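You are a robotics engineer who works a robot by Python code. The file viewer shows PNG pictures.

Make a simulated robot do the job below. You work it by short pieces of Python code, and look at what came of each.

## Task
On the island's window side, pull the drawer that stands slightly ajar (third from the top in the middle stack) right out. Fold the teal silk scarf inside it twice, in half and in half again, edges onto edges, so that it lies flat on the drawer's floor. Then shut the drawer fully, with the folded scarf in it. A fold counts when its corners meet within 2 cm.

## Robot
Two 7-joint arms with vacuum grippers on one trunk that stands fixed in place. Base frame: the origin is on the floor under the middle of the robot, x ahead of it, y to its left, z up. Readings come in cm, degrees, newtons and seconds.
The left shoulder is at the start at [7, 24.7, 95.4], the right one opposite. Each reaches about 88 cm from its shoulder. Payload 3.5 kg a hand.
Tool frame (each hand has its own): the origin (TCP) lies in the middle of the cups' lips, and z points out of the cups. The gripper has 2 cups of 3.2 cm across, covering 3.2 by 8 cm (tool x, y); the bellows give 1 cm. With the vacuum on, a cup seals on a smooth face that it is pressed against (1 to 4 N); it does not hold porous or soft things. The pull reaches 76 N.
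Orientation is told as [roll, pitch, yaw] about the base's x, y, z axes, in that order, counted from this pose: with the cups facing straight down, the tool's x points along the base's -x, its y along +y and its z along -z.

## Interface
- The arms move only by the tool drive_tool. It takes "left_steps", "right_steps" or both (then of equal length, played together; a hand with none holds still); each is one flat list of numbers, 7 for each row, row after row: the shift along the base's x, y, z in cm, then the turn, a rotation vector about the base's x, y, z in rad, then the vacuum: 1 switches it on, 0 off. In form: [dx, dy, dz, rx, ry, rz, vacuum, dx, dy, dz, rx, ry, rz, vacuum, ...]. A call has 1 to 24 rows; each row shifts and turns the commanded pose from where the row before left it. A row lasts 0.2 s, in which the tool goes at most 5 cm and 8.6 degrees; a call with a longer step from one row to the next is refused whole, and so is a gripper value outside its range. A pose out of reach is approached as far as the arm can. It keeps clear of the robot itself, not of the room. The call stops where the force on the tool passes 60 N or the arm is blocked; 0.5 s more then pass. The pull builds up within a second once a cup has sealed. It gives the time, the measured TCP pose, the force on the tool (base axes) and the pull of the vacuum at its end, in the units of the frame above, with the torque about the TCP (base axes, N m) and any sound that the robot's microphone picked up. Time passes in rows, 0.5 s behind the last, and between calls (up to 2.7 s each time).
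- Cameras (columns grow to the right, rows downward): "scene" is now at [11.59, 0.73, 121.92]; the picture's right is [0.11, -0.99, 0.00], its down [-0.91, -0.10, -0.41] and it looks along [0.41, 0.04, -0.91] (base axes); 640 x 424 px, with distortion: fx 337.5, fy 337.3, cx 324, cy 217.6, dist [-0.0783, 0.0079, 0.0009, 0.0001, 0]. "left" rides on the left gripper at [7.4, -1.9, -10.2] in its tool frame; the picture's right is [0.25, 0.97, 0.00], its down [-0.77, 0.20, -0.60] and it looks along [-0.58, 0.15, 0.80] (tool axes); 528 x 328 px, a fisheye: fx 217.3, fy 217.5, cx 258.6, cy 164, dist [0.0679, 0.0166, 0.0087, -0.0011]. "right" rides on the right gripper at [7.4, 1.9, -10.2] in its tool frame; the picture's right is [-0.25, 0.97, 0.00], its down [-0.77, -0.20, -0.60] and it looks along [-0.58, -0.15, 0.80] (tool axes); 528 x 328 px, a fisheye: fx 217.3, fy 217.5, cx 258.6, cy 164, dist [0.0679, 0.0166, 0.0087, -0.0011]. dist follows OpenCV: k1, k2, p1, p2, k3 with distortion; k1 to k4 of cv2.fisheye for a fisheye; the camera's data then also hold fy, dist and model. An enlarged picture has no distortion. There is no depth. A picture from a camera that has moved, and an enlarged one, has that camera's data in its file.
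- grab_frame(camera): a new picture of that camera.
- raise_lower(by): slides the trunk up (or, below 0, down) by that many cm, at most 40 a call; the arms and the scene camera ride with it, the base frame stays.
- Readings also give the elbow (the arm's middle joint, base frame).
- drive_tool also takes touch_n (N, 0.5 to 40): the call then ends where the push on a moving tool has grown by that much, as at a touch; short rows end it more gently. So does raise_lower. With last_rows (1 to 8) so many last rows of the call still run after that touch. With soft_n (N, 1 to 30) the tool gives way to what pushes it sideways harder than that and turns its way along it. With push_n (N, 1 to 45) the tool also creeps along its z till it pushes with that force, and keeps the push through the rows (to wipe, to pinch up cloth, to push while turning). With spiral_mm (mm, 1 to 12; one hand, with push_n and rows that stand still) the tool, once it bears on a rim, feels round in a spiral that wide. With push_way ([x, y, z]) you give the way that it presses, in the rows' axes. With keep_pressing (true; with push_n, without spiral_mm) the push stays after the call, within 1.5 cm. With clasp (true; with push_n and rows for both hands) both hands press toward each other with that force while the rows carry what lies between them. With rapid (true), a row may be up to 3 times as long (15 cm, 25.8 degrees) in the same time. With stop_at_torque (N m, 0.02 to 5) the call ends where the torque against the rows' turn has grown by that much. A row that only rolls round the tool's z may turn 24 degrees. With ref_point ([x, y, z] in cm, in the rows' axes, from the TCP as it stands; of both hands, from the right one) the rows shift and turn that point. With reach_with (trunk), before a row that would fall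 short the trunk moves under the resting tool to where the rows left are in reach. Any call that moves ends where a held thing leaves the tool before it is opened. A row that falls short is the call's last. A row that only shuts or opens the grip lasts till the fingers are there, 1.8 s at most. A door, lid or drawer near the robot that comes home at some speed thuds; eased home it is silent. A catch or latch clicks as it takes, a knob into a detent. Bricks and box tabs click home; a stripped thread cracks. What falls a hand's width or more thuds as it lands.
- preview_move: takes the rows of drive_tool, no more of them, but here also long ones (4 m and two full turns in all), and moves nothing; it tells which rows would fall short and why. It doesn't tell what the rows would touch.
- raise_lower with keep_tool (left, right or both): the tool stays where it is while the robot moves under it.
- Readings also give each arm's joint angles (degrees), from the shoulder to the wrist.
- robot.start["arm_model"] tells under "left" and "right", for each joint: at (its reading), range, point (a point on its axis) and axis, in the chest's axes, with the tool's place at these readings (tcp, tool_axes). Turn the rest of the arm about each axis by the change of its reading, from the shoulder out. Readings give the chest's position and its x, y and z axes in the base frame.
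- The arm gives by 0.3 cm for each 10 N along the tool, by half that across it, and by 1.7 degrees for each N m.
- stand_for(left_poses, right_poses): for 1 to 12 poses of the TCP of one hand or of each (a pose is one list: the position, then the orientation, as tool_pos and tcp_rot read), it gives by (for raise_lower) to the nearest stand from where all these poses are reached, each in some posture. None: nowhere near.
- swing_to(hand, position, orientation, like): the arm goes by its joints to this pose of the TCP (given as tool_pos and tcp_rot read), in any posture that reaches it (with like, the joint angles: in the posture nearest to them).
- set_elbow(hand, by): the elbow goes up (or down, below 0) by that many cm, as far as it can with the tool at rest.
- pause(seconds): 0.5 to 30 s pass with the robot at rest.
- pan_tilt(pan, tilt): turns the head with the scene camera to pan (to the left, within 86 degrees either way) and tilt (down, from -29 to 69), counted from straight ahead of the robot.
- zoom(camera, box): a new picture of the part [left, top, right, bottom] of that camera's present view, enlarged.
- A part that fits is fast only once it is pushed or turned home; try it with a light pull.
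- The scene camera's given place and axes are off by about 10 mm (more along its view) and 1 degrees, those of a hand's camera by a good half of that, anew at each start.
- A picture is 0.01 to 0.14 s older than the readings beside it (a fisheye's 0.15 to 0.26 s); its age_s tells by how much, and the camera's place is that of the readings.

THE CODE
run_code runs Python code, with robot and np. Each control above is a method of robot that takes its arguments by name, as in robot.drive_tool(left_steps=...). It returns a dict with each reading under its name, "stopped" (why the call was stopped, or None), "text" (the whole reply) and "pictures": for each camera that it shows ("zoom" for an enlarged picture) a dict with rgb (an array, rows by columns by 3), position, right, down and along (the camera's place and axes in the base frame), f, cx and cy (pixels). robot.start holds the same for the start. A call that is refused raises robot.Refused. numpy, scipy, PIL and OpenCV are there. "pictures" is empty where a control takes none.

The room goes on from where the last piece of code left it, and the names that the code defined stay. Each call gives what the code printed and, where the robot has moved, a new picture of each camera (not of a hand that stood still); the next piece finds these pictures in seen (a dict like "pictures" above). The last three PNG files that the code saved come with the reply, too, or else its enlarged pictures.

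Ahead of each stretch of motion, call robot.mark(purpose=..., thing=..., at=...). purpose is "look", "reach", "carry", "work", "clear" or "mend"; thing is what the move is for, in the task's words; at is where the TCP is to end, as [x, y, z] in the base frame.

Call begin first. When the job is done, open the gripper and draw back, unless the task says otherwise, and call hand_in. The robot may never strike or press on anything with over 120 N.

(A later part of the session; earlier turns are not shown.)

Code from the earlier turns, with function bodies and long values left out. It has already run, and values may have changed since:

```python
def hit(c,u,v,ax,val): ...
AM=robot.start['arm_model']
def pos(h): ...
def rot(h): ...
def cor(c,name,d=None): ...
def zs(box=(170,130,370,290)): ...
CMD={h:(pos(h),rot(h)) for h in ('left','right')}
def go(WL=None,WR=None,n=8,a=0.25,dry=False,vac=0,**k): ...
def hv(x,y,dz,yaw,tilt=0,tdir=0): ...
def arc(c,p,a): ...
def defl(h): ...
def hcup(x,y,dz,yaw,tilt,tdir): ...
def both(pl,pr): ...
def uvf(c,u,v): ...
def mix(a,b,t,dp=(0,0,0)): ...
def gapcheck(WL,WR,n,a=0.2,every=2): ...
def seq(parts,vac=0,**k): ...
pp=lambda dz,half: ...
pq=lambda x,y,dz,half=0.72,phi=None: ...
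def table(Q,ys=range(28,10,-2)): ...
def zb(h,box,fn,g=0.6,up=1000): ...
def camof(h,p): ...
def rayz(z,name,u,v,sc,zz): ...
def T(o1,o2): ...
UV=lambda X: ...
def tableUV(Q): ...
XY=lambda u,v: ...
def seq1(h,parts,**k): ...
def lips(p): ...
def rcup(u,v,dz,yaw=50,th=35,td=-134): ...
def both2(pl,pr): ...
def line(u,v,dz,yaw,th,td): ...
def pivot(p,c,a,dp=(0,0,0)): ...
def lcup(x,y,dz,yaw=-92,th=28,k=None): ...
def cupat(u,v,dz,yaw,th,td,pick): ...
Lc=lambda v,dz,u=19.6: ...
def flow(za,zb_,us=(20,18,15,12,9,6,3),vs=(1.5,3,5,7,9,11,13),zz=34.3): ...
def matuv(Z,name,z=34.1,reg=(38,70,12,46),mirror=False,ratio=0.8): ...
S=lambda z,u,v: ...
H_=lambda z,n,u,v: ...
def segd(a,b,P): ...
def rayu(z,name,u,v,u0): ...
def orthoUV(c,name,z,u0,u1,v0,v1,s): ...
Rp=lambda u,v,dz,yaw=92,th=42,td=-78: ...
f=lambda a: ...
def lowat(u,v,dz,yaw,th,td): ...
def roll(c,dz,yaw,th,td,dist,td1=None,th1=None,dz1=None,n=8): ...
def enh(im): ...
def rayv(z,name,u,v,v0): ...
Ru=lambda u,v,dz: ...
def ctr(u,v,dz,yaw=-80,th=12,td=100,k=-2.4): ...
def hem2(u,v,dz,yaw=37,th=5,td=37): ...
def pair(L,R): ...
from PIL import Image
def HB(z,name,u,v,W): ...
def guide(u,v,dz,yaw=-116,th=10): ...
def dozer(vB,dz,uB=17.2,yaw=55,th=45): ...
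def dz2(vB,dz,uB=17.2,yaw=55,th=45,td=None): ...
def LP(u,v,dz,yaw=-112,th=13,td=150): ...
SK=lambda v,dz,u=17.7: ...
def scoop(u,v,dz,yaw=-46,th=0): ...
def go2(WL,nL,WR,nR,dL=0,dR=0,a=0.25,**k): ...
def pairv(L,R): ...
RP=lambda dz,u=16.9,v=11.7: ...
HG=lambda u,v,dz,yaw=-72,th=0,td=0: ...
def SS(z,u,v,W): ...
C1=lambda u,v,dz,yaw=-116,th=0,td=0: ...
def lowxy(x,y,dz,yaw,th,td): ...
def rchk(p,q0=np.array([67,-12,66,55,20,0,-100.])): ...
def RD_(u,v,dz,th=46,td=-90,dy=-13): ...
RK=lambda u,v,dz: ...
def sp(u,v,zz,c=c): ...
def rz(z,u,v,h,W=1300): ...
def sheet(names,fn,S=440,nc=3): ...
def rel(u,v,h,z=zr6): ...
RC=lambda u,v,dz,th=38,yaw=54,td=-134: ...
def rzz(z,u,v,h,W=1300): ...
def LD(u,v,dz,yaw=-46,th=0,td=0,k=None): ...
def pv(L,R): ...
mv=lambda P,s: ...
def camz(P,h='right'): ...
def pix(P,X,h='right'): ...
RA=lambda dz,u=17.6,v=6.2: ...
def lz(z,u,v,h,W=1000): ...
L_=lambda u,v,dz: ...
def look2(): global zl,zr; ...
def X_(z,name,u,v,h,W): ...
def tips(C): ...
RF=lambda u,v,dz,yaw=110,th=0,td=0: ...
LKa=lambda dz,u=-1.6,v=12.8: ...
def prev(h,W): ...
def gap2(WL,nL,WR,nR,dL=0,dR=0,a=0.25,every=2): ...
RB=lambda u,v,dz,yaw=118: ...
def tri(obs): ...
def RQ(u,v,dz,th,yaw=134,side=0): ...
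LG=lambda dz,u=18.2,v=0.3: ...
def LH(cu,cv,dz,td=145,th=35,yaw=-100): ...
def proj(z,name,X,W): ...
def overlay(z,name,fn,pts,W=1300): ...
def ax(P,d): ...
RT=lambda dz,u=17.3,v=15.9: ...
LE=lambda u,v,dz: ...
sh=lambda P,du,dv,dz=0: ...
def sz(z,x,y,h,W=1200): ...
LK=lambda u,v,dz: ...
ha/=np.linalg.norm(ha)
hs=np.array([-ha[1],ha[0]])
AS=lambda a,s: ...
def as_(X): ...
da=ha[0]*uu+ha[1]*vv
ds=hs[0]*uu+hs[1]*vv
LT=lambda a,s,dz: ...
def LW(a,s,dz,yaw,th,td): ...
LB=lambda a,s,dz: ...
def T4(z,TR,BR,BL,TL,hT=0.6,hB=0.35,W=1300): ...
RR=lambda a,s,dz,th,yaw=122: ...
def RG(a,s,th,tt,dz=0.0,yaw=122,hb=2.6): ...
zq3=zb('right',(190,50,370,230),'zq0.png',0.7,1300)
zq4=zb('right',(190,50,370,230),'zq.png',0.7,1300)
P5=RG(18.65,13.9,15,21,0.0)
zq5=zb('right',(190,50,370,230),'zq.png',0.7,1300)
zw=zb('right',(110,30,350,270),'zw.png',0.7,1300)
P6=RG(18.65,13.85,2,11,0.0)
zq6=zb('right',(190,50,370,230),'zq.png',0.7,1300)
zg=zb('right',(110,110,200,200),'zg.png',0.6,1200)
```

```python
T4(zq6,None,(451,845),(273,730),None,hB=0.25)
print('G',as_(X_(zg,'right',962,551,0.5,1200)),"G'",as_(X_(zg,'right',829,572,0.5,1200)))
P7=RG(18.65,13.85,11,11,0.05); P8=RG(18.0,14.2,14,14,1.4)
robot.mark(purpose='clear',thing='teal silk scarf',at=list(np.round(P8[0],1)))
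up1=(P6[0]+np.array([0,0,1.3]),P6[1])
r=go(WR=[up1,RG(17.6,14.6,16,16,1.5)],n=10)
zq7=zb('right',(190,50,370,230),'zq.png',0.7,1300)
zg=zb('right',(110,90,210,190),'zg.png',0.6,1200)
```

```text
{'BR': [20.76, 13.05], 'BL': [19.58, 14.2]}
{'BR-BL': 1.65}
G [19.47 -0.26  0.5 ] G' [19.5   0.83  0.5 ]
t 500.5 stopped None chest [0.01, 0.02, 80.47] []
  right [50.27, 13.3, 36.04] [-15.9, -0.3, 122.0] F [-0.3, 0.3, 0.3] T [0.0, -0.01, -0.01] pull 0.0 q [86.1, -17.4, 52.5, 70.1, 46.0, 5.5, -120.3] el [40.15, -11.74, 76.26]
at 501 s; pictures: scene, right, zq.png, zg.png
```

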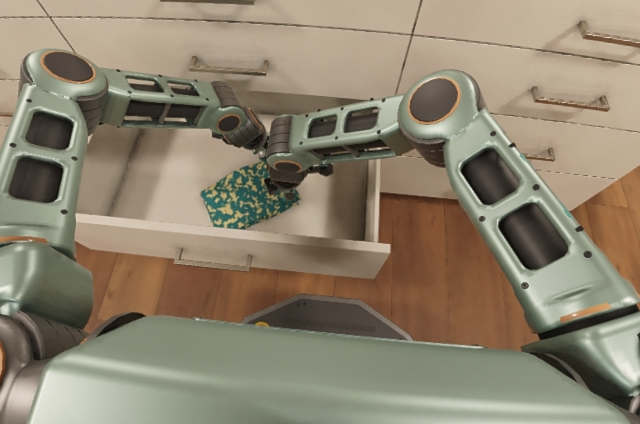

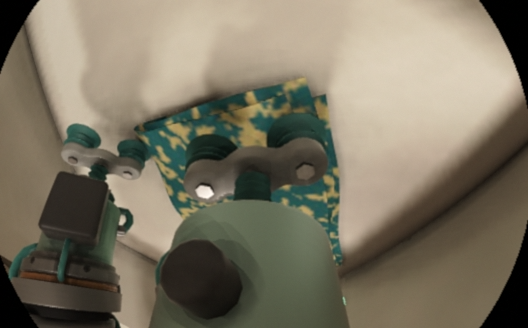

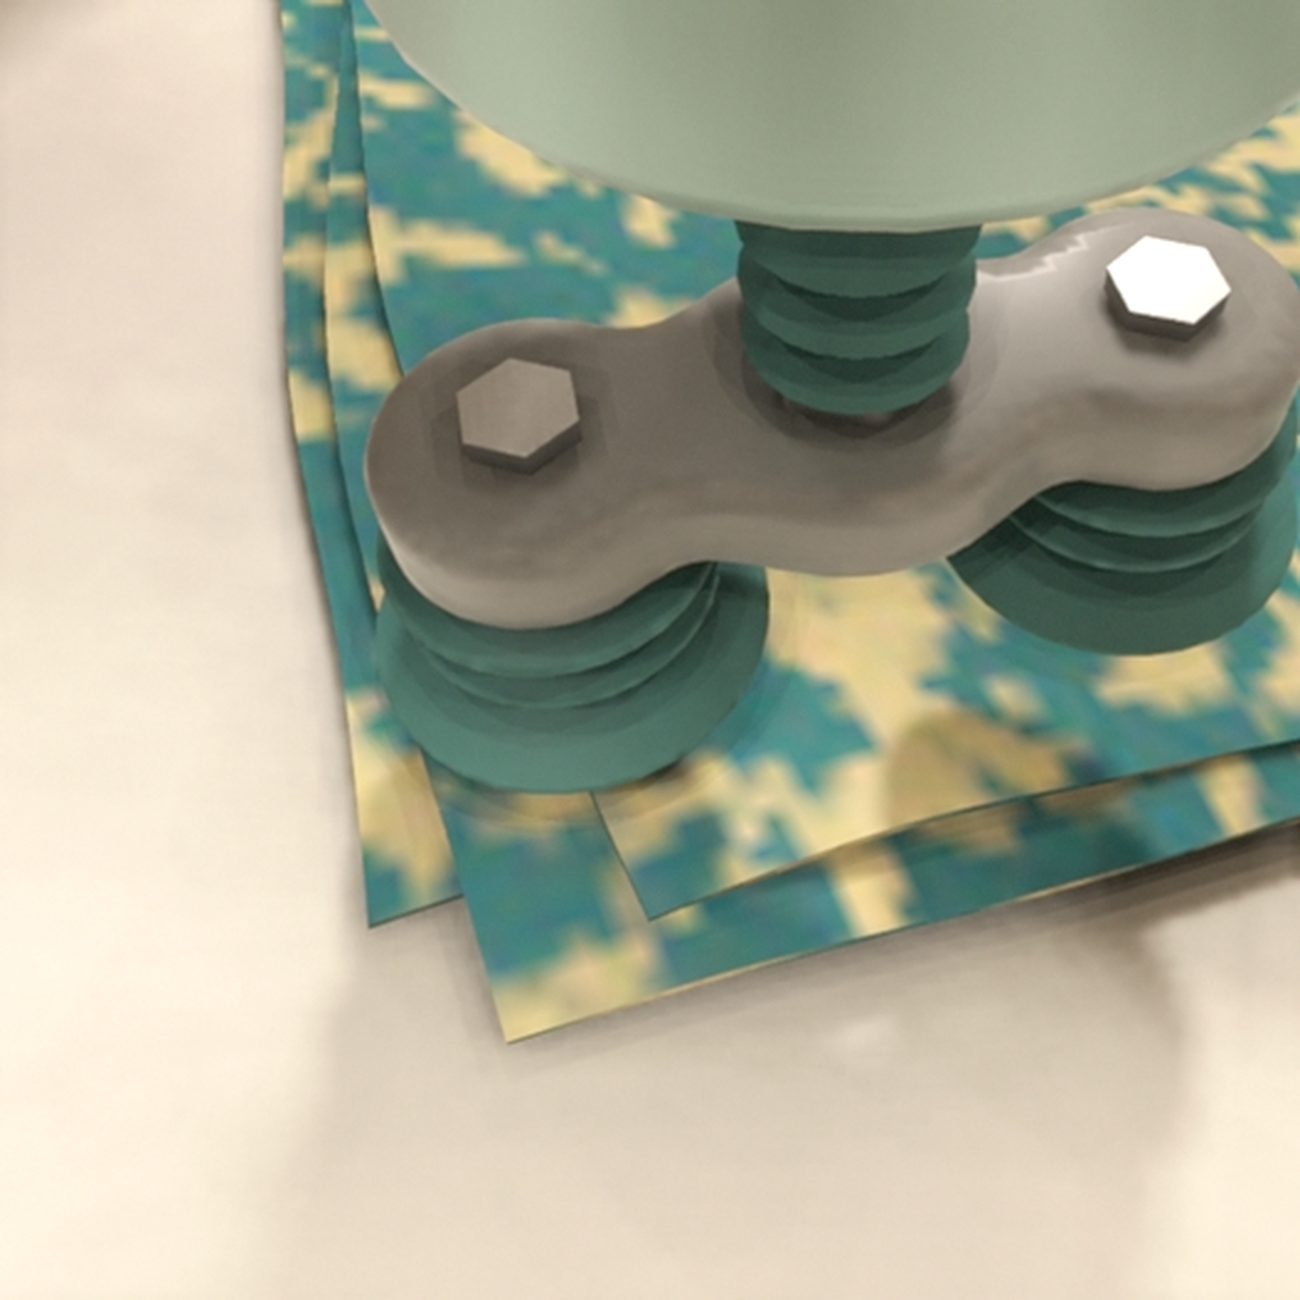

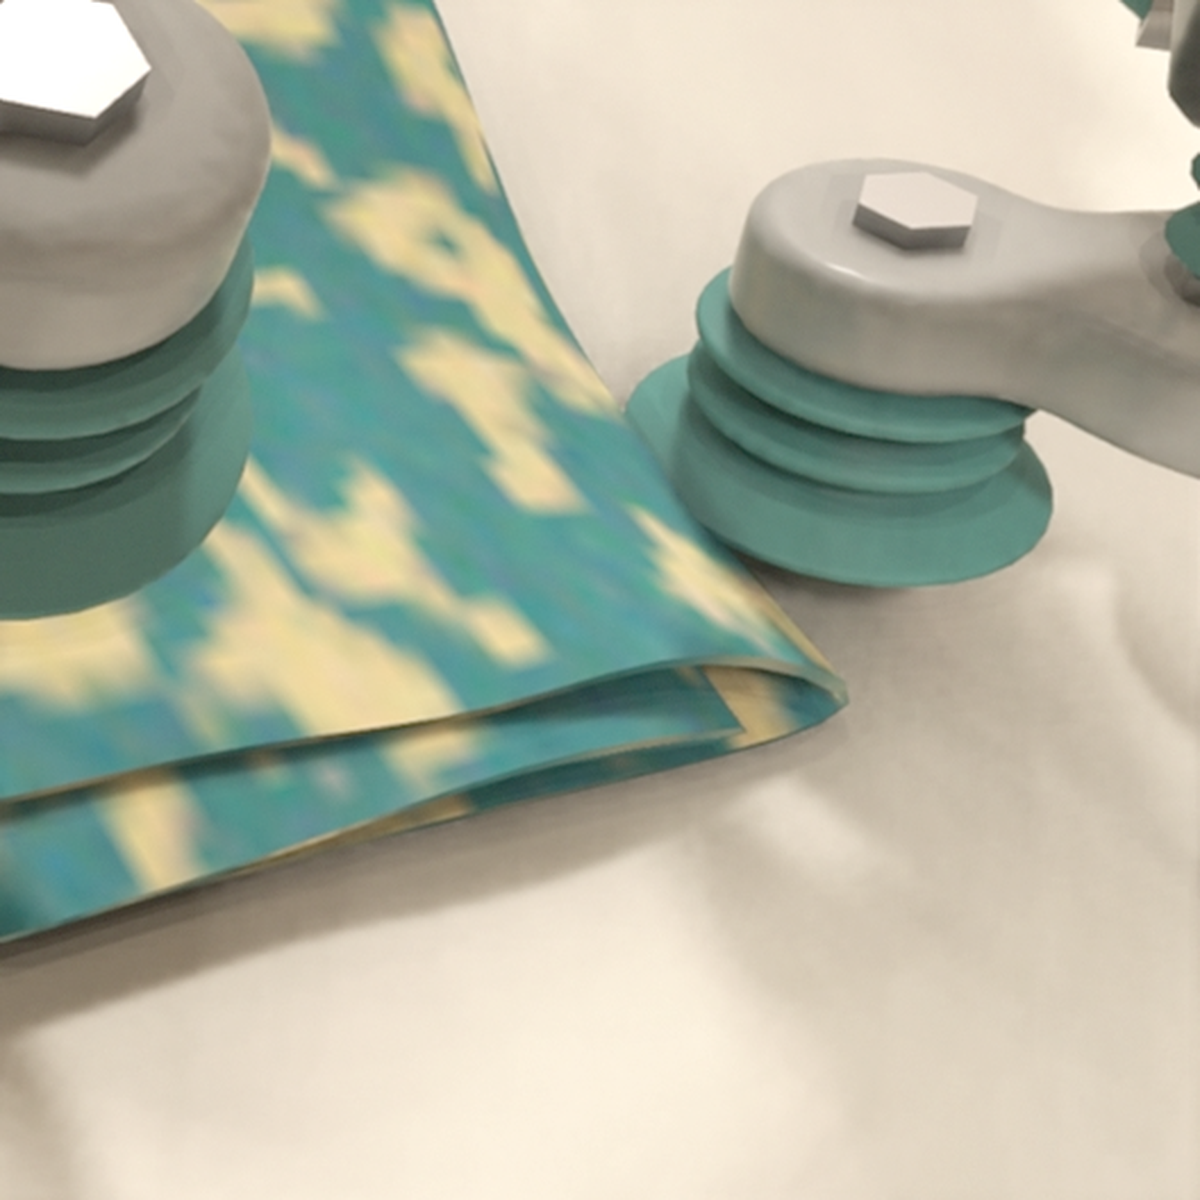

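```python
T4(zq7,(650,920),(508,1043),(370,928),None,hT=0.45,hB=0.28)
print('G',as_(X_(zg,'right',849,703,0.5,1200)),"G'",as_(X_(zg,'right',745,731,0.4,1200)))
print('side',[as_(X_(zg,'right',*p,0.06,1200)) for p in [(470,816),(250,875)]])
zt=zb('right',(245,50,325,130),'zt.png',0.55,1300)
```

```text
{'TR': [19.64, 12.63], 'BR': [20.38, 13.9], 'BL': [19.21, 14.88]}
{'TR-BR': 1.48, 'TR-BL': 2.31, 'BR-BL': 1.53}
G [19.1  -0.44  0.5 ] G' [19.17  0.68  0.4 ]
side [array([19.38,  3.37,  0.06]), array([19.56,  5.51,  0.06])]
at 501 s; pictures: zt.png
```

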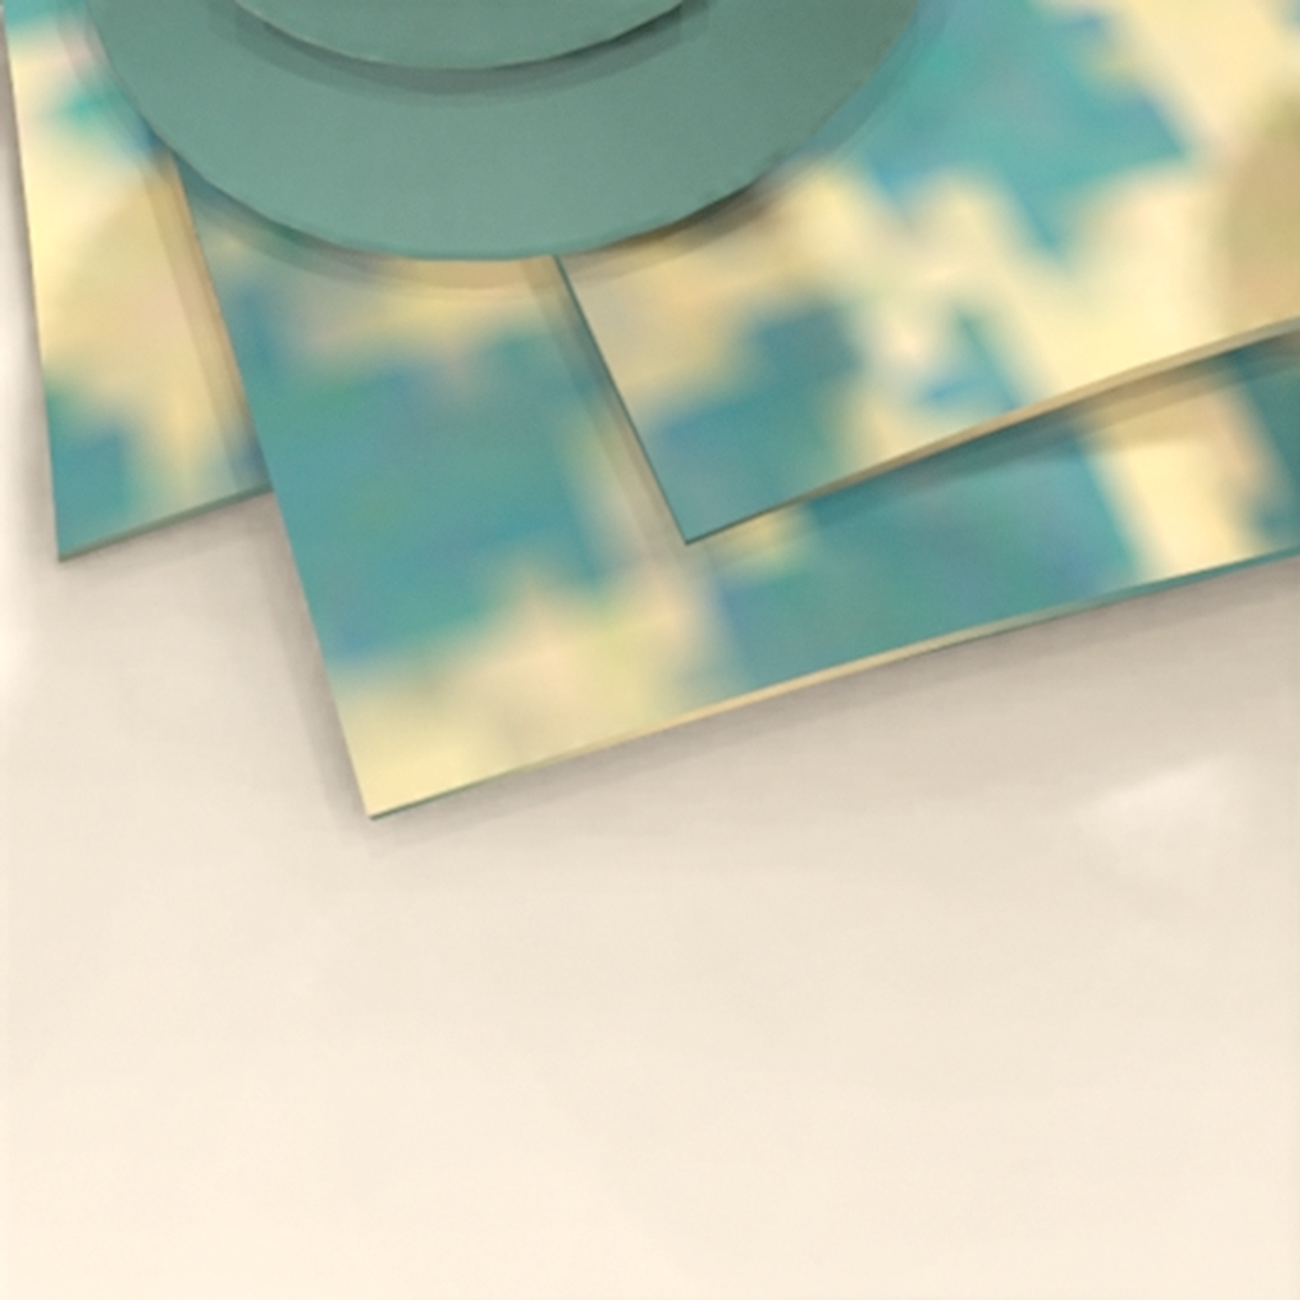

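```python
print(AM['left']['range'],AM['right']['range'])
print('BL hem',[as_(X_(zq7,'right',*p,0.12,1300)) for p in [(345,700),(322,580),(297,450),(283,330),(283,200),(283,80)]])
print('BR hem',[as_(X_(zq7,'right',*p,0.3,1300)) for p in [(425,770),(375,615),(340,480),(325,330),(328,200),(340,60)]])
def cupA(a,s,dz,yaw,th=0,td=0,d=None):
    """centre of the cup that lies furthest along d (default -a) at (a,s)"""
    d=-da if d is None else d
    p=hv(0,0,dz,yaw,th,td); c=max([p[0]+p[1].apply([0,k,0]) for k in (2.4,-2.4)],key=lambda q:q[:2]@d)
    return (p[0]+np.r_[XY(*AS(a,s))-c[:2],0],p[1])
for yawR in (32,55,75):
  R0=cupA(21.3,14.4,-0.8,yawR); R1=cupA(20.5,16.6,-0.8,yawR)
  for a0,yaw in ((8,-148),(10,-148),(10,-140),(12,-148)):
    L=cupA(a0,16.6,-0.6,yaw); g=pv(L,R0); g1=pv(L,R1)
    print(yawR,a0,yaw,'gap %.1f %.1f'%(g[0],g1[0]),g[2],g1[3],'err %.1f %.1f'%(g[4],g1[5]),np.round(g[6]),np.round(g1[7]))
```

```text
[[-66.0, 170.0], [-23.0, 147.0], [-147.0, 147.0], [2.0, 144.0], [-84.0, 84.0], [-115.0, 115.0], [-172.0, 172.0]] [[-66.0, 170.0], [-23.0, 147.0], [-147.0, 147.0], [2.0, 144.0], [-84.0, 84.0], [-115.0, 115.0], [-172.0, 172.0]]
BL hem [array([17.03, 14.96,  0.12]), array([15.67, 15.11,  0.12]), array([14.01, 15.29,  0.12]), array([12.25, 15.38,  0.12]), array([10.05, 15.33,  0.12]), array([ 7.65, 15.27,  0.12])]
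BR hem [array([17.92, 14.34,  0.3 ]), array([16.24, 14.66,  0.3 ]), array([14.57, 14.89,  0.3 ]), array([12.43, 14.95,  0.3 ]), array([10.24, 14.82,  0.3 ]), array([ 7.38, 14.55,  0.3 ])]
32 8 -148 gap 4.2 3.5 (1.8, 'front', 11) (3.8, 'front', 9) err 0.0 0.0 [  90.   19.   43.  106.   44.   12. -156.] [ 73.  -8.  70.  63.  67.   7. -50.]
32 10 -148 gap 2.3 1.5 (2.9, 'front', 11) (3.8, 'front', 9) err 0.0 0.0 [  89.   16.   44.  103.   45.   10. -155.] [ 73.  -8.  70.  63.  67.   7. -50.]
32 10 -140 gap 2.3 1.5 (3.5, 'front', 11) (3.8, 'front', 9) err 0.0 0.0 [  89.   17.   46.  103.   46.   10. -148.] [ 73.  -8.  70.  63.  67.   7. -50.]
32 12 -148 gap 0.5 -0.5 (4.0, 'front', 11) (3.8, 'front', 9) err 0.0 0.0 [  89.   14.   45.  100.   46.    8. -154.] [ 73.  -8.  70.  63.  67.   7. -50.]
55 8 -148 gap 3.4 2.9 (1.8, 'front', 11) (5.7, 'wallR', 9) err 0.0 0.0 [  90.   19.   43.  106.   44.   12. -156.] [ 75. -11.  66.  60.  64.   2. -71.]
55 10 -148 gap 1.6 0.9 (2.9, 'front', 11) (5.7, 'wallR', 9) err 0.0 0.0 [  89.   16.   44.  103.   45.   10. -155.] [ 75. -11.  66.  60.  64.   2. -71.]
55 10 -140 gap 1.6 1.0 (3.5, 'front', 11) (5.7, 'wallR', 9) err 0.0 0.0 [  89.   17.   46.  103.   46.   10. -148.] [ 75. -11.  66.  60.  64.   2. -71.]
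55 12 -148 gap -0.2 -1.0 (4.0, 'front', 11) (5.7, 'wallR', 9) err 0.0 0.0 [  89.   14.   45.  100.   46.    8. -154.] [ 75. -11.  66.  60.  64.   2. -71.]
75 8 -148 gap 2.5 2.0 (1.8, 'front', 11) (4.7, 'wallR', 9) err 0.0 0.0 [  90.   19.   43.  106.   44.   12. -156.] [ 77. -13.  61.  59.  61.  -2. -89.]
75 10 -148 gap 0.6 0.1 (2.9, 'front', 11) (4.7, 'wallR', 9) err 0.0 0.0 [  89.   16.   44.  103.   45.   10. -155.] [ 77. -13.  61.  59.  61.  -2. -89.]
75 10 -140 gap 0.6 0.1 (3.5, 'front', 11) (4.7, 'wallR', 9) err 0.0 0.0 [  89.   17.   46.  103.   46.   10. -148.] [ 77. -13.  61.  59.  61.  -2. -89.]
75 12 -148 gap -1.1 -1.8 (4.0, 'front', 11) (4.7, 'wallR', 9) err 0.0 0.0 [  89.   14.   45.  100.   46.    8. -154.] [ 77. -13.  61.  59.  61.  -2. -89.]
at 501 s; pictures: none, as the robot has not moved
```

```python
z0=zs((195,140,315,240))
Image.fromarray(z0['rgb']).resize((1320,1100),Image.LANCZOS).save('zs.png')
zl=zb('left',(0,30,280,310),'zl.png',0.7,1300)
```

```text
at 501 s; pictures: zs.png, zl.png
```

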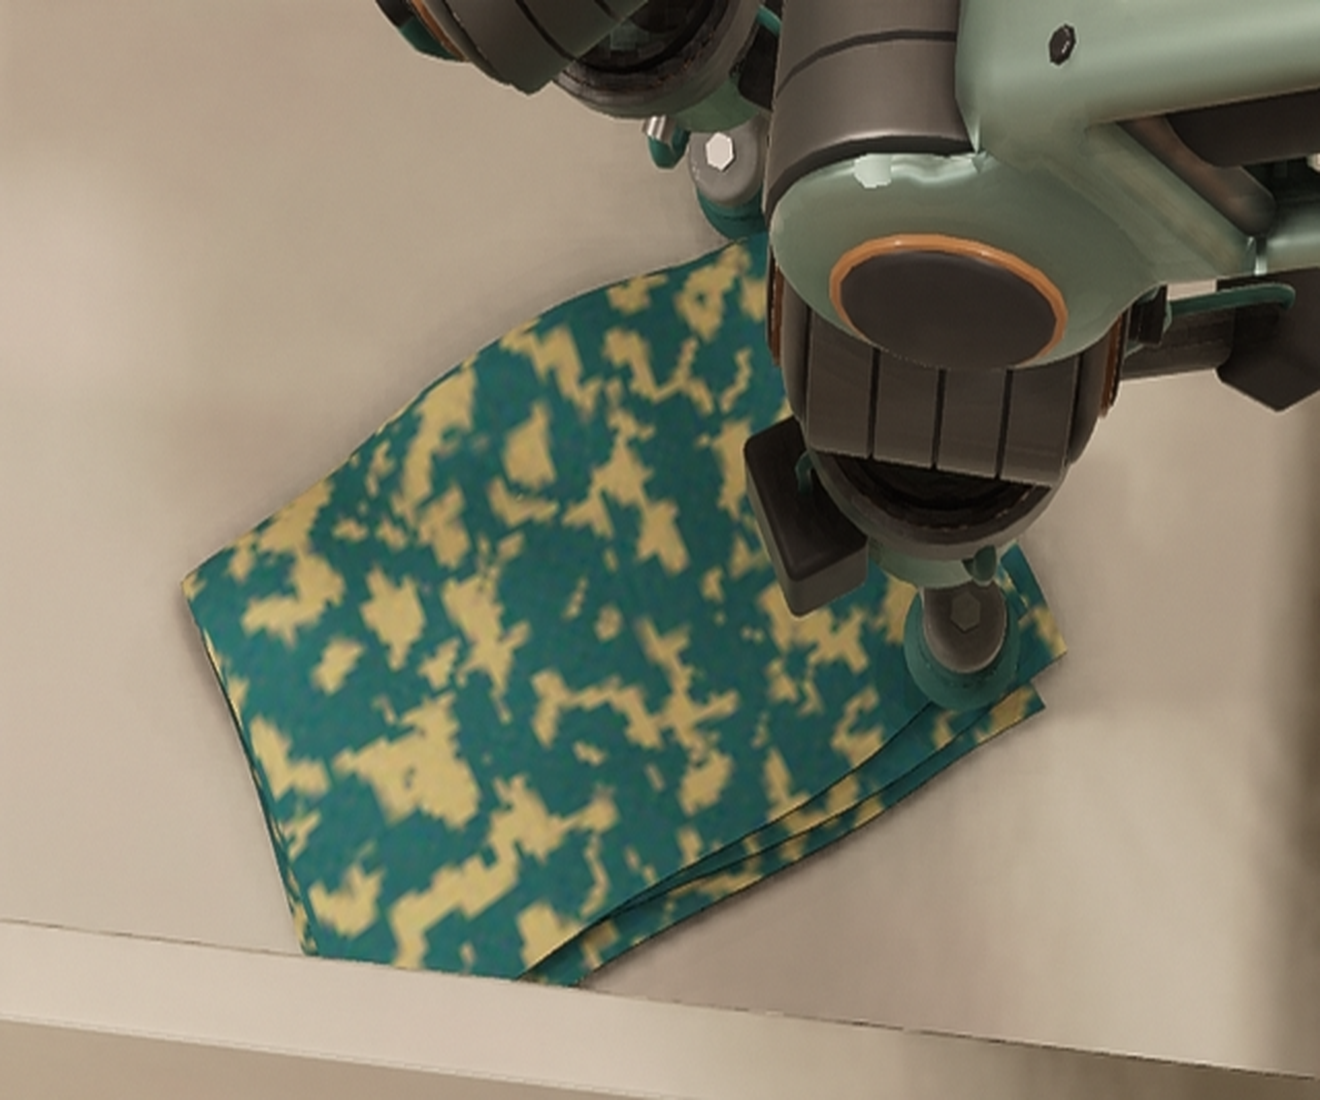

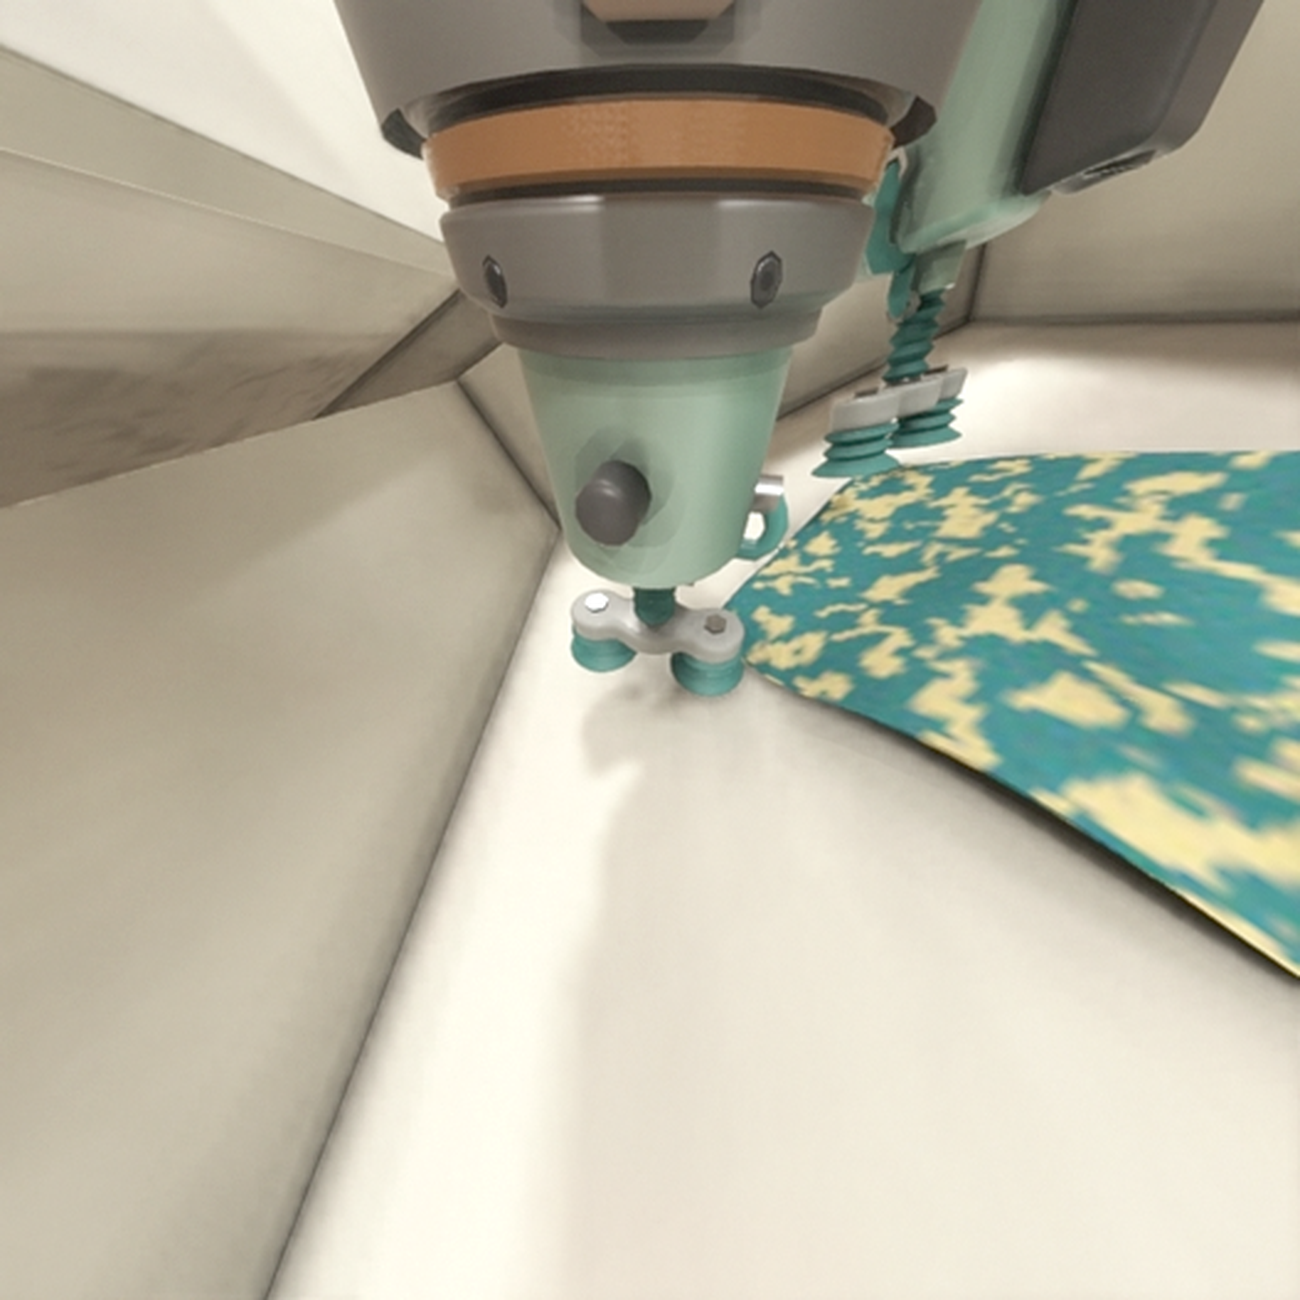

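```python
def sa(z,x,y,h,W=1320):
    w=np.array(sz(z,x,y,h,W)); return [round(float(w@ha),2),round(float(w@hs),2)]
print('crest')
for p in [(181,583),(250,530),(320,480),(380,428),(440,378),(500,337),(560,303),(620,282),(690,260),(745,238)]: print(p,[sa(z0,*p,h) for h in (0.4,1.0,1.6)])
print('BL',[sa(z0,*p,0.12) for p in [(580,985),(680,925),(780,872),(880,815),(960,762),(1045,708)]])
print('BR',[sa(z0,*p,0.3) for p in [(620,912),(700,876),(800,838),(880,785),(960,728),(1067,652)]])
print('TR',[sa(z0,*p,0.45) for p in [(520,975),(610,912),(700,858),(790,810),(860,762),(930,705)]])
print('K side',[sa(z0,*p,0.4) for p in [(200,630),(250,780),(305,955)]])
```

```text
crest
(181, 583) [[-3.1, 4.64], [-3.02, 5.0], [-2.93, 5.36]]
(250, 530) [[-0.8, 3.9], [-0.73, 4.26], [-0.67, 4.64]]
(320, 480) [[1.54, 3.24], [1.59, 3.62], [1.63, 3.99]]
(380, 428) [[3.67, 2.38], [3.71, 2.76], [3.73, 3.15]]
(440, 378) [[5.82, 1.58], [5.84, 1.97], [5.85, 2.36]]
(500, 337) [[7.9, 1.05], [7.9, 1.44], [7.9, 1.84]]
(560, 303) [[9.91, 0.74], [9.9, 1.13], [9.88, 1.54]]
(620, 282) [[11.79, 0.85], [11.76, 1.24], [11.71, 1.64]]
(690, 260) [[13.95, 1.06], [13.9, 1.46], [13.85, 1.85]]
(745, 238) [[15.73, 1.08], [15.67, 1.47], [15.61, 1.86]]
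BL [[2.68, 20.79], [5.75, 20.4], [8.78, 20.2], [11.91, 19.88], [14.55, 19.42], [17.37, 18.99]]
BR [[4.43, 19.41], [6.77, 19.41], [9.65, 19.6], [12.25, 19.14], [14.95, 18.55], [18.63, 17.77]]
TR [[1.36, 19.94], [4.19, 19.34], [6.97, 18.98], [9.73, 18.77], [12.03, 18.33], [14.47, 17.61]]
K side [[-3.08, 6.29], [-3.3, 11.3], [-3.62, 16.81]]
at 501 s; pictures: none, as the robot has not moved
```

```python
print(z0['rgb'].shape)
H_,W_=z0['rgb'].shape[:2]
def sa(z,x,y,h,W=1320,H=1100):
    H_,W_=z['rgb'].shape[:2]; X=hit(cor(z,'scene'),(x+.5)*W_/W-.5,(y+.5)*H_/H-.5,2,33.3+h); return [float(v) for v in as_(X)[:2]]
for p in [(181,583),(250,530),(320,480),(380,428),(440,378),(500,337),(560,303),(620,282),(690,260),(745,238)]: print(p,[sa(z0,*p,h) for h in (0.4,1.0,1.6)])
print('BL',[sa(z0,*p,0.12) for p in [(580,985),(680,925),(780,872),(880,815),(960,762),(1045,708)]])
print('BR',[sa(z0,*p,0.3) for p in [(620,912),(700,876),(800,838),(880,785),(960,728),(1067,652)]])
print('TR',[sa(z0,*p,0.45) for p in [(520,975),(610,912),(700,858),(790,810),(860,762),(930,705)]])
print('K side',[sa(z0,*p,0.4) for p in [(200,630),(250,780),(305,955)]])
```

```text
(422, 640, 3)
(181, 583) [[-1.87, 0.87], [-1.79, 1.27], [-1.71, 1.66]]
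(250, 530) [[0.37, 0.43], [0.43, 0.83], [0.49, 1.23]]
(320, 480) [[2.64, 0.07], [2.68, 0.47], [2.72, 0.87]]
(380, 428) [[4.7, -0.47], [4.72, -0.06], [4.74, 0.34]]
(440, 378) [[6.76, -0.97], [6.77, -0.56], [6.77, -0.15]]
(500, 337) [[8.76, -1.24], [8.75, -0.83], [8.74, -0.42]]
(560, 303) [[10.71, -1.33], [10.69, -0.92], [10.66, -0.51]]
(620, 282) [[12.55, -1.08], [12.51, -0.67], [12.47, -0.26]]
(690, 260) [[14.68, -0.72], [14.62, -0.32], [14.57, 0.09]]
(745, 238) [[16.41, -0.57], [16.34, -0.16], [16.27, 0.24]]
BL [[4.86, 15.2], [7.89, 15.1], [10.9, 15.16], [13.99, 15.13], [16.57, 14.94], [19.33, 14.78]]
BR [[6.51, 14.15], [8.84, 14.33], [11.72, 14.73], [14.27, 14.53], [16.9, 14.24], [20.47, 13.85]]
TR [[3.48, 14.39], [6.26, 14.1], [9.01, 14.0], [11.73, 14.04], [13.98, 13.83], [16.35, 13.4]]
K side [[-1.76, 2.28], [-1.69, 6.54], [-1.7, 11.27]]
at 501 s; pictures: none, as the robot has not moved
```

```python
RS=lambda a,s,dz,yaw=40: cupA(a,s,dz,yaw)
LP=lambda a,s,dz,yaw=-62: cupA(a,s,dz,yaw,d=-ds)
WL=[LB(17.4,-1.2,0.4),LB(16.5,-1.3,2.6),LP(10.2,1.0,3.0)]
WR=[cupA(19.5,13.0,2.6,85,6,-148,d=-ds),RS(20.95,11.6,1.6)]
gap2(WL,14,WR,14,2,0,2)
for yaw in (-148,-135,-120):
  for th,td in ((10,120),(10,150),(14,135)):
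    L=cupA(18.0,2.5,0.0,yaw,th,td,d=da); g=pv(L,RS(20.95,11.6,-0.6)); print(yaw,th,td,'gap %.1f'%g[0],g[1],g[2],g[3],'err %.1f %.1f'%(g[4],g[5]),np.round(g[6]),np.round(g[7]),[list(map(float,as_(l))) for l in lips(L)])
```

```text
2 [63.1 19.9 35.2] [49.7 13.1 36.1] gap 5.5 (4.7, 'h2', 14) (7.0, 'front', 17) lip 0.2 1.8 err 0.0 0.0
4 [63.5 20.4 35.9] [48.3 12.4 36.3] gap 7.2 (4.2, 'h2', 14) (6.6, 'front', 17) lip 0.9 2.2 err 0.0 0.0
6 [62.8 21.3 37.7] [47.1 11.3 36.4] gap 7.7 (4.4, 'h2', 16) (6.7, 'front', 17) lip 2.7 2.6 err 0.0 0.0
8 [61.2 22.3 37.7] [47.7 10.  36.2] gap 6.7 (5.3, 'h2', 16) (6.0, 'front', 9) lip 2.8 2.7 err 0.0 0.0
10 [58.3 23.2 37.4] [50.   9.  35.6] gap 4.8 (6.1, 'h2', 15) (6.9, 'front', 9) lip 3.0 2.3 err 0.0 0.0
12 [55.3 23.6 37. ] [52.1  8.5 35.2] gap 5.0 (6.3, 'h2', 15) (8.3, 'front', 9) lip 3.1 1.9 err 0.0 0.0
14 [53.2 23.8 36.6] [52.9  8.3 35. ] gap 5.6 (6.2, 'h2', 14) (9.0, 'cab', 17) lip 3.1 1.7 err 0.0 0.0
16 [52.4 23.8 36.4] [52.9  8.3 35. ] gap 5.8 (6.2, 'h2', 13) (9.0, 'cab', 17) lip 3.1 1.7 err 0.0 0.0
every row is in reach
-148 10 120 gap 4.4 (11, 11) (5.2, 'h2', 14) (9.0, 'cab', 17) err 0.0 0.0 [  92.   21.   39.   84.   30.   -6. -172.] [ 72. -19.  68.  38.  67.  -2. -70.] [[16.43, 2.42, 0.93], [11.7, 2.4, 0.1]]
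-148 10 150 gap 3.9 (30, 29) (6.2, 'h2', 14) (9.0, 'cab', 17) err 0.0 0.0 [  92.   21.   41.   86.   34.    1. -172.] [ 72. -19.  68.  38.  67.  -2. -70.] [[16.6, 3.22, 0.84], [11.86, 3.16, 0.1]]
-148 14 135 gap 4.8 (11, 11) (6.7, 'h2', 14) (9.0, 'cab', 17) err 0.0 0.0 [  93.   23.   38.   88.   26.    0. -172.] [ 72. -19.  68.  38.  67.  -2. -70.] [[16.48, 2.83, 1.23], [11.82, 2.77, 0.1]]
-135 10 120 gap 3.5 (11, 11) (5.5, 'h2', 14) (9.0, 'cab', 17) err 0.0 0.0 [  90.   24.   45.   84.   36.   -4. -162.] [ 72. -19.  68.  38.  67.  -2. -70.] [[16.43, 2.44, 0.91], [11.81, 3.49, 0.1]]
-135 10 150 gap 3.2 (11, 11) (6.5, 'h2', 14) (9.0, 'cab', 17) err 0.0 0.0 [  90.   22.   45.   86.   37.    3. -160.] [ 72. -19.  68.  38.  67.  -2. -70.] [[16.6, 3.23, 0.91], [11.98, 4.25, 0.1]]
-135 14 135 gap 3.9 (11, 11) (6.9, 'h2', 14) (9.0, 'cab', 17) err 0.0 0.0 [  90.   26.   46.   88.   32.    3. -163.] [ 72. -19.  68.  38.  67.  -2. -70.] [[16.49, 2.84, 1.26], [11.94, 3.86, 0.1]]
-120 10 120 gap 2.5 (11, 11) (5.7, 'h2', 14) (9.0, 'cab', 17) err 0.0 0.0 [  88.   25.   50.   84.   39.   -2. -149.] [ 72. -19.  68.  38.  67.  -2. -70.] [[16.43, 2.44, 0.82], [12.24, 4.67, 0.1]]
-120 10 150 gap 2.2 (11, 11) (6.7, 'h2', 14) (9.0, 'cab', 17) err 0.0 0.0 [  88.   24.   49.   87.   40.    5. -146.] [ 72. -19.  68.  38.  67.  -2. -70.] [[16.6, 3.23, 0.93], [12.42, 5.43, 0.1]]
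-120 14 135 gap 2.9 (11, 11) (7.2, 'h2', 14) (9.0, 'cab', 17) err 0.0 0.0 [  88.   27.   50.   88.   35.    5. -149.] [ 72. -19.  68.  38.  67.  -2. -70.] [[16.49, 2.84, 1.22], [12.37, 5.04, 0.1]]
at 501 s; pictures: scene
```

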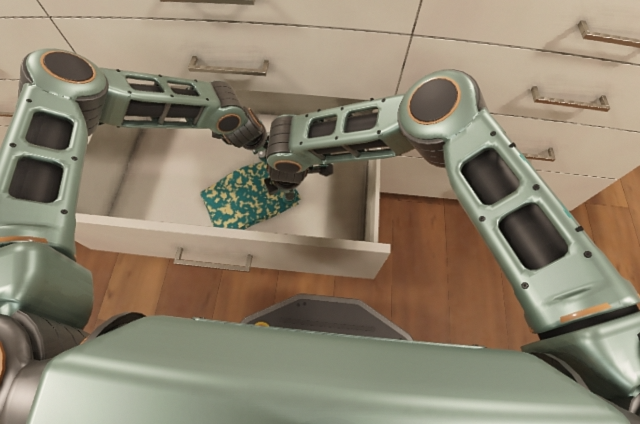

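```python
robot.mark(purpose='reach',thing='teal silk scarf',at=list(np.round(WL[-1][0],1)))
r=go2(WL,14,WR,14,2,0)
zr=zb('right',(130,40,330,240),'zr.png',0.7,1300)
zl=zb('left',(130,20,400,290),'zl.png',0.7,1300)
```

```text
t 504.0 stopped None chest [0.07, -0.03, 80.32] []
  left [52.19, 23.76, 36.08] [-0.2, 0.0, -61.9] F [1.1, 0.3, 0.4] T [0.0, 0.01, 0.0] pull 0.0 q [86.0, 31.3, 60.5, 88.6, 58.5, 2.5, -94.4] el [38.71, 40.84, 76.35]
  right [52.89, 8.32, 34.84] [0.1, -0.2, 39.9] F [-0.4, -0.5, 0.2] T [-0.02, -0.01, 0.01] pull 0.0 q [76.2, -16.7, 67.5, 45.3, 67.4, -3.1, -64.7] el [39.13, -11.65, 71.04]
at 504 s; pictures: scene, right, left, zr.png, zl.png
```

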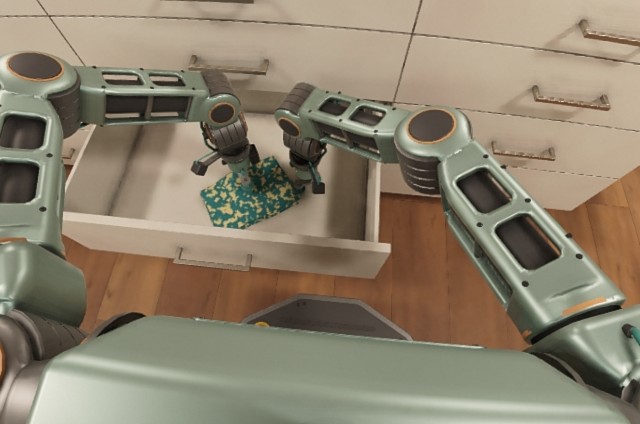

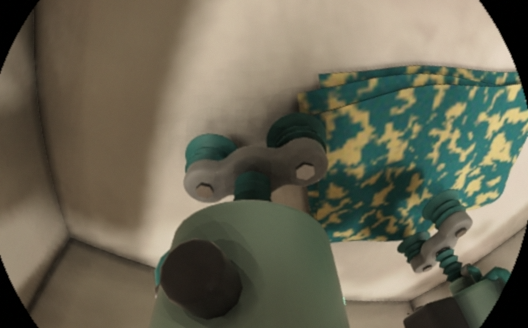

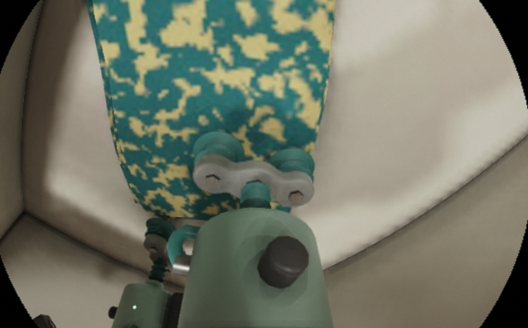

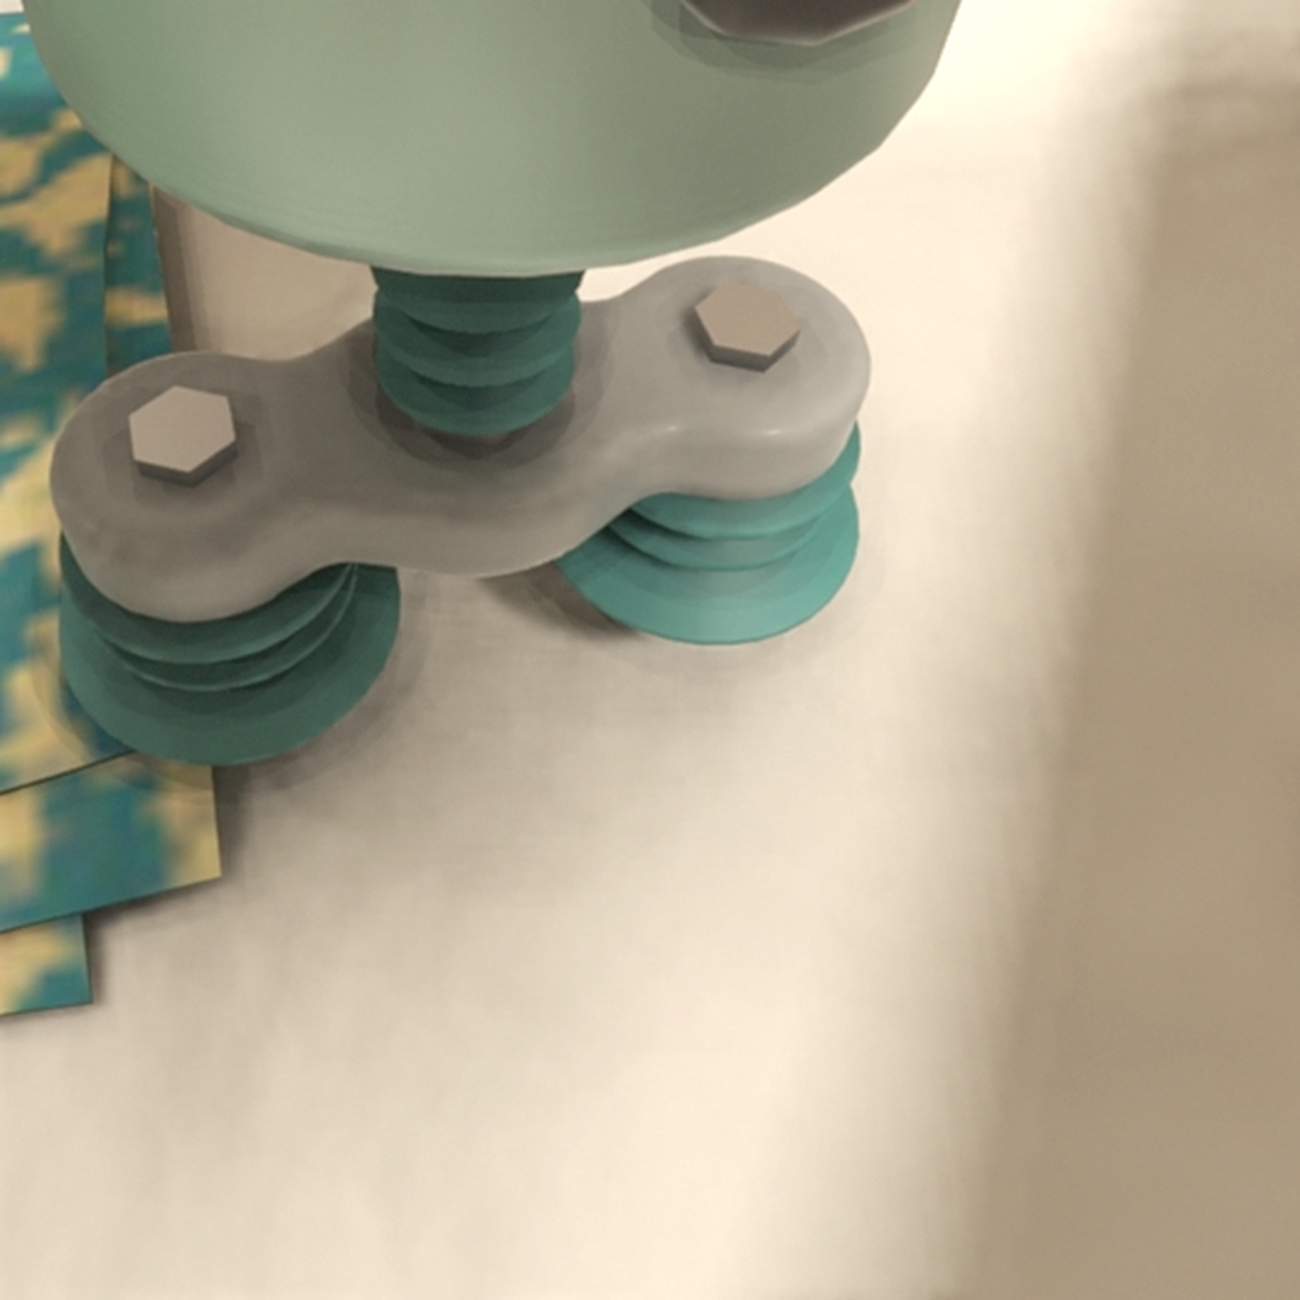

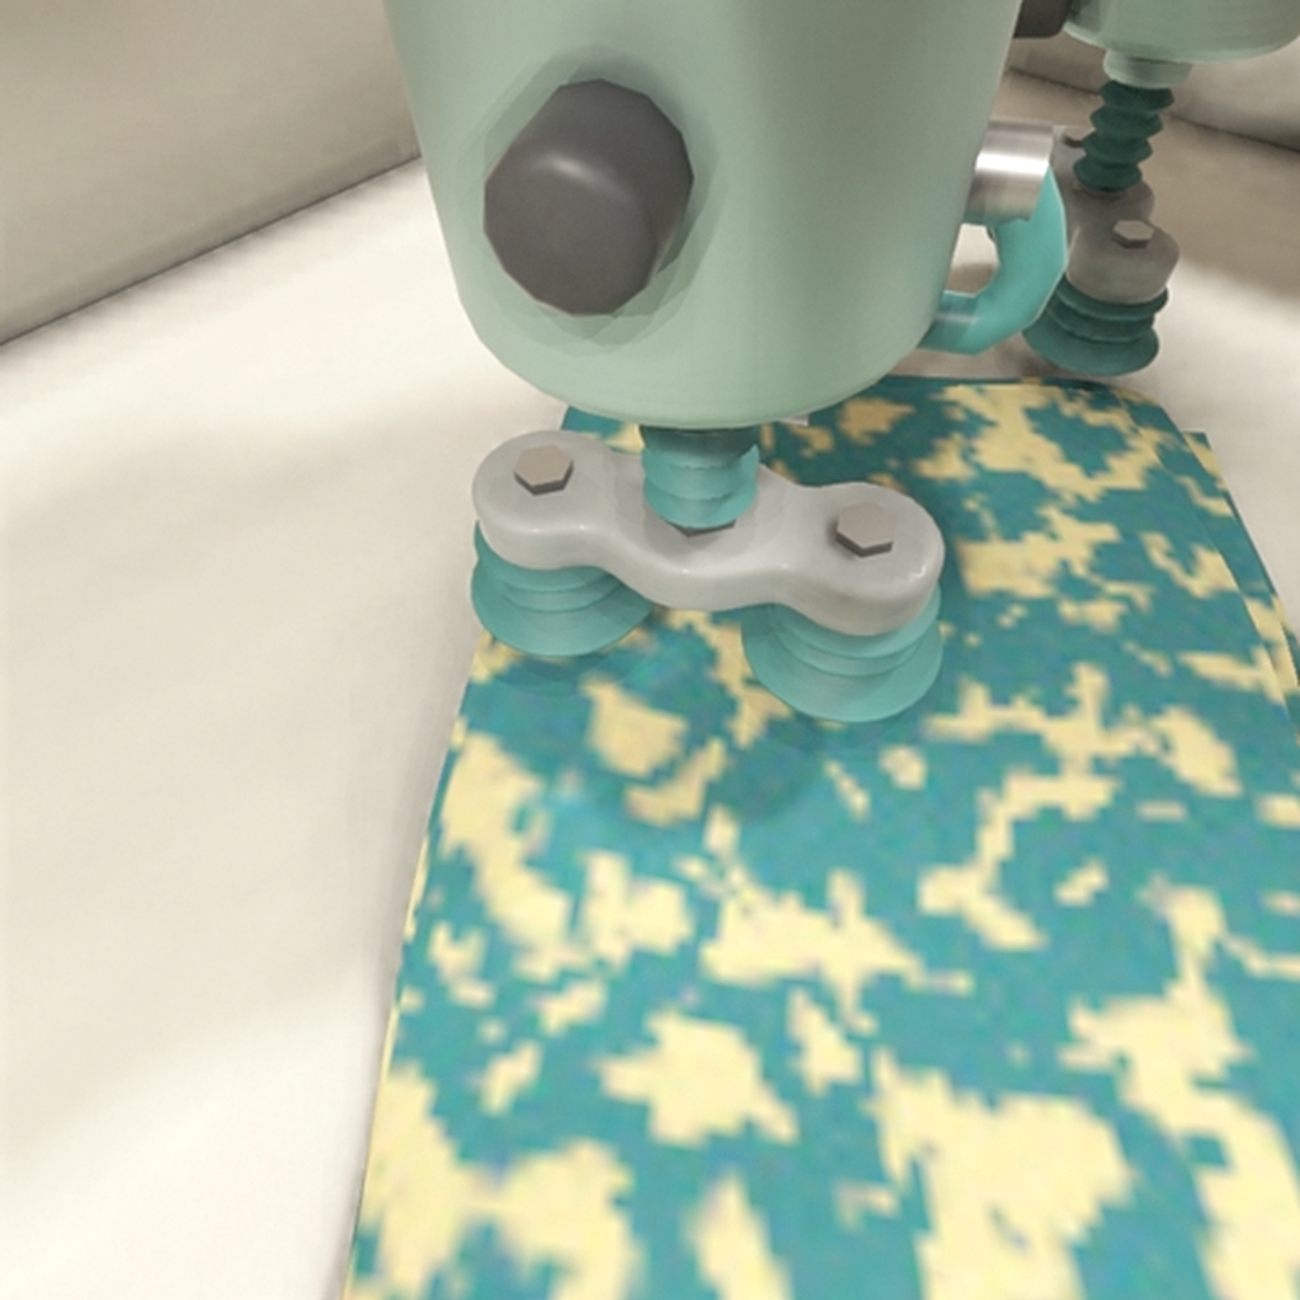

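```python
for p in [(565,410),(480,640),(462,700),(440,790),(410,910),(385,1050),(350,1260)]: print(p,[[float(v) for v in as_(X_(zl,'left',*p,h,1300))[:2]] for h in (0.5,1.3,2.1)])
zr_=zb('right',(300,50,528,278),'zr2.png',0.7,1300)
print('cam',as_(np.array(zl['position'])),as_(np.array(zr_['position'])))
T4(zr,None,(221,876),(92,1003),None,hB=0.28)
```

```text
(565, 410) [[17.27, -1.12], [16.38, -0.76], [15.49, -0.4]]
(480, 640) [[10.31, -0.93], [9.83, -0.58], [9.35, -0.24]]
(462, 700) [[8.94, -0.81], [8.54, -0.47], [8.14, -0.14]]
(440, 790) [[7.14, -0.57], [6.85, -0.25], [6.55, 0.08]]
(410, 910) [[5.1, -0.31], [4.92, 0.0], [4.74, 0.31]]
(385, 1050) [[3.13, 0.09], [3.07, 0.38], [3.01, 0.66]]
(350, 1260) [[0.78, 0.61], [0.86, 0.86], [0.93, 1.12]]
cam [ 2.53  5.03 13.23] [22.33 19.02 11.69]
{'BR': [20.57, 13.81], 'BL': [19.39, 14.77]}
{'BR-BL': 1.53}
at 504 s; pictures: zr2.png
```

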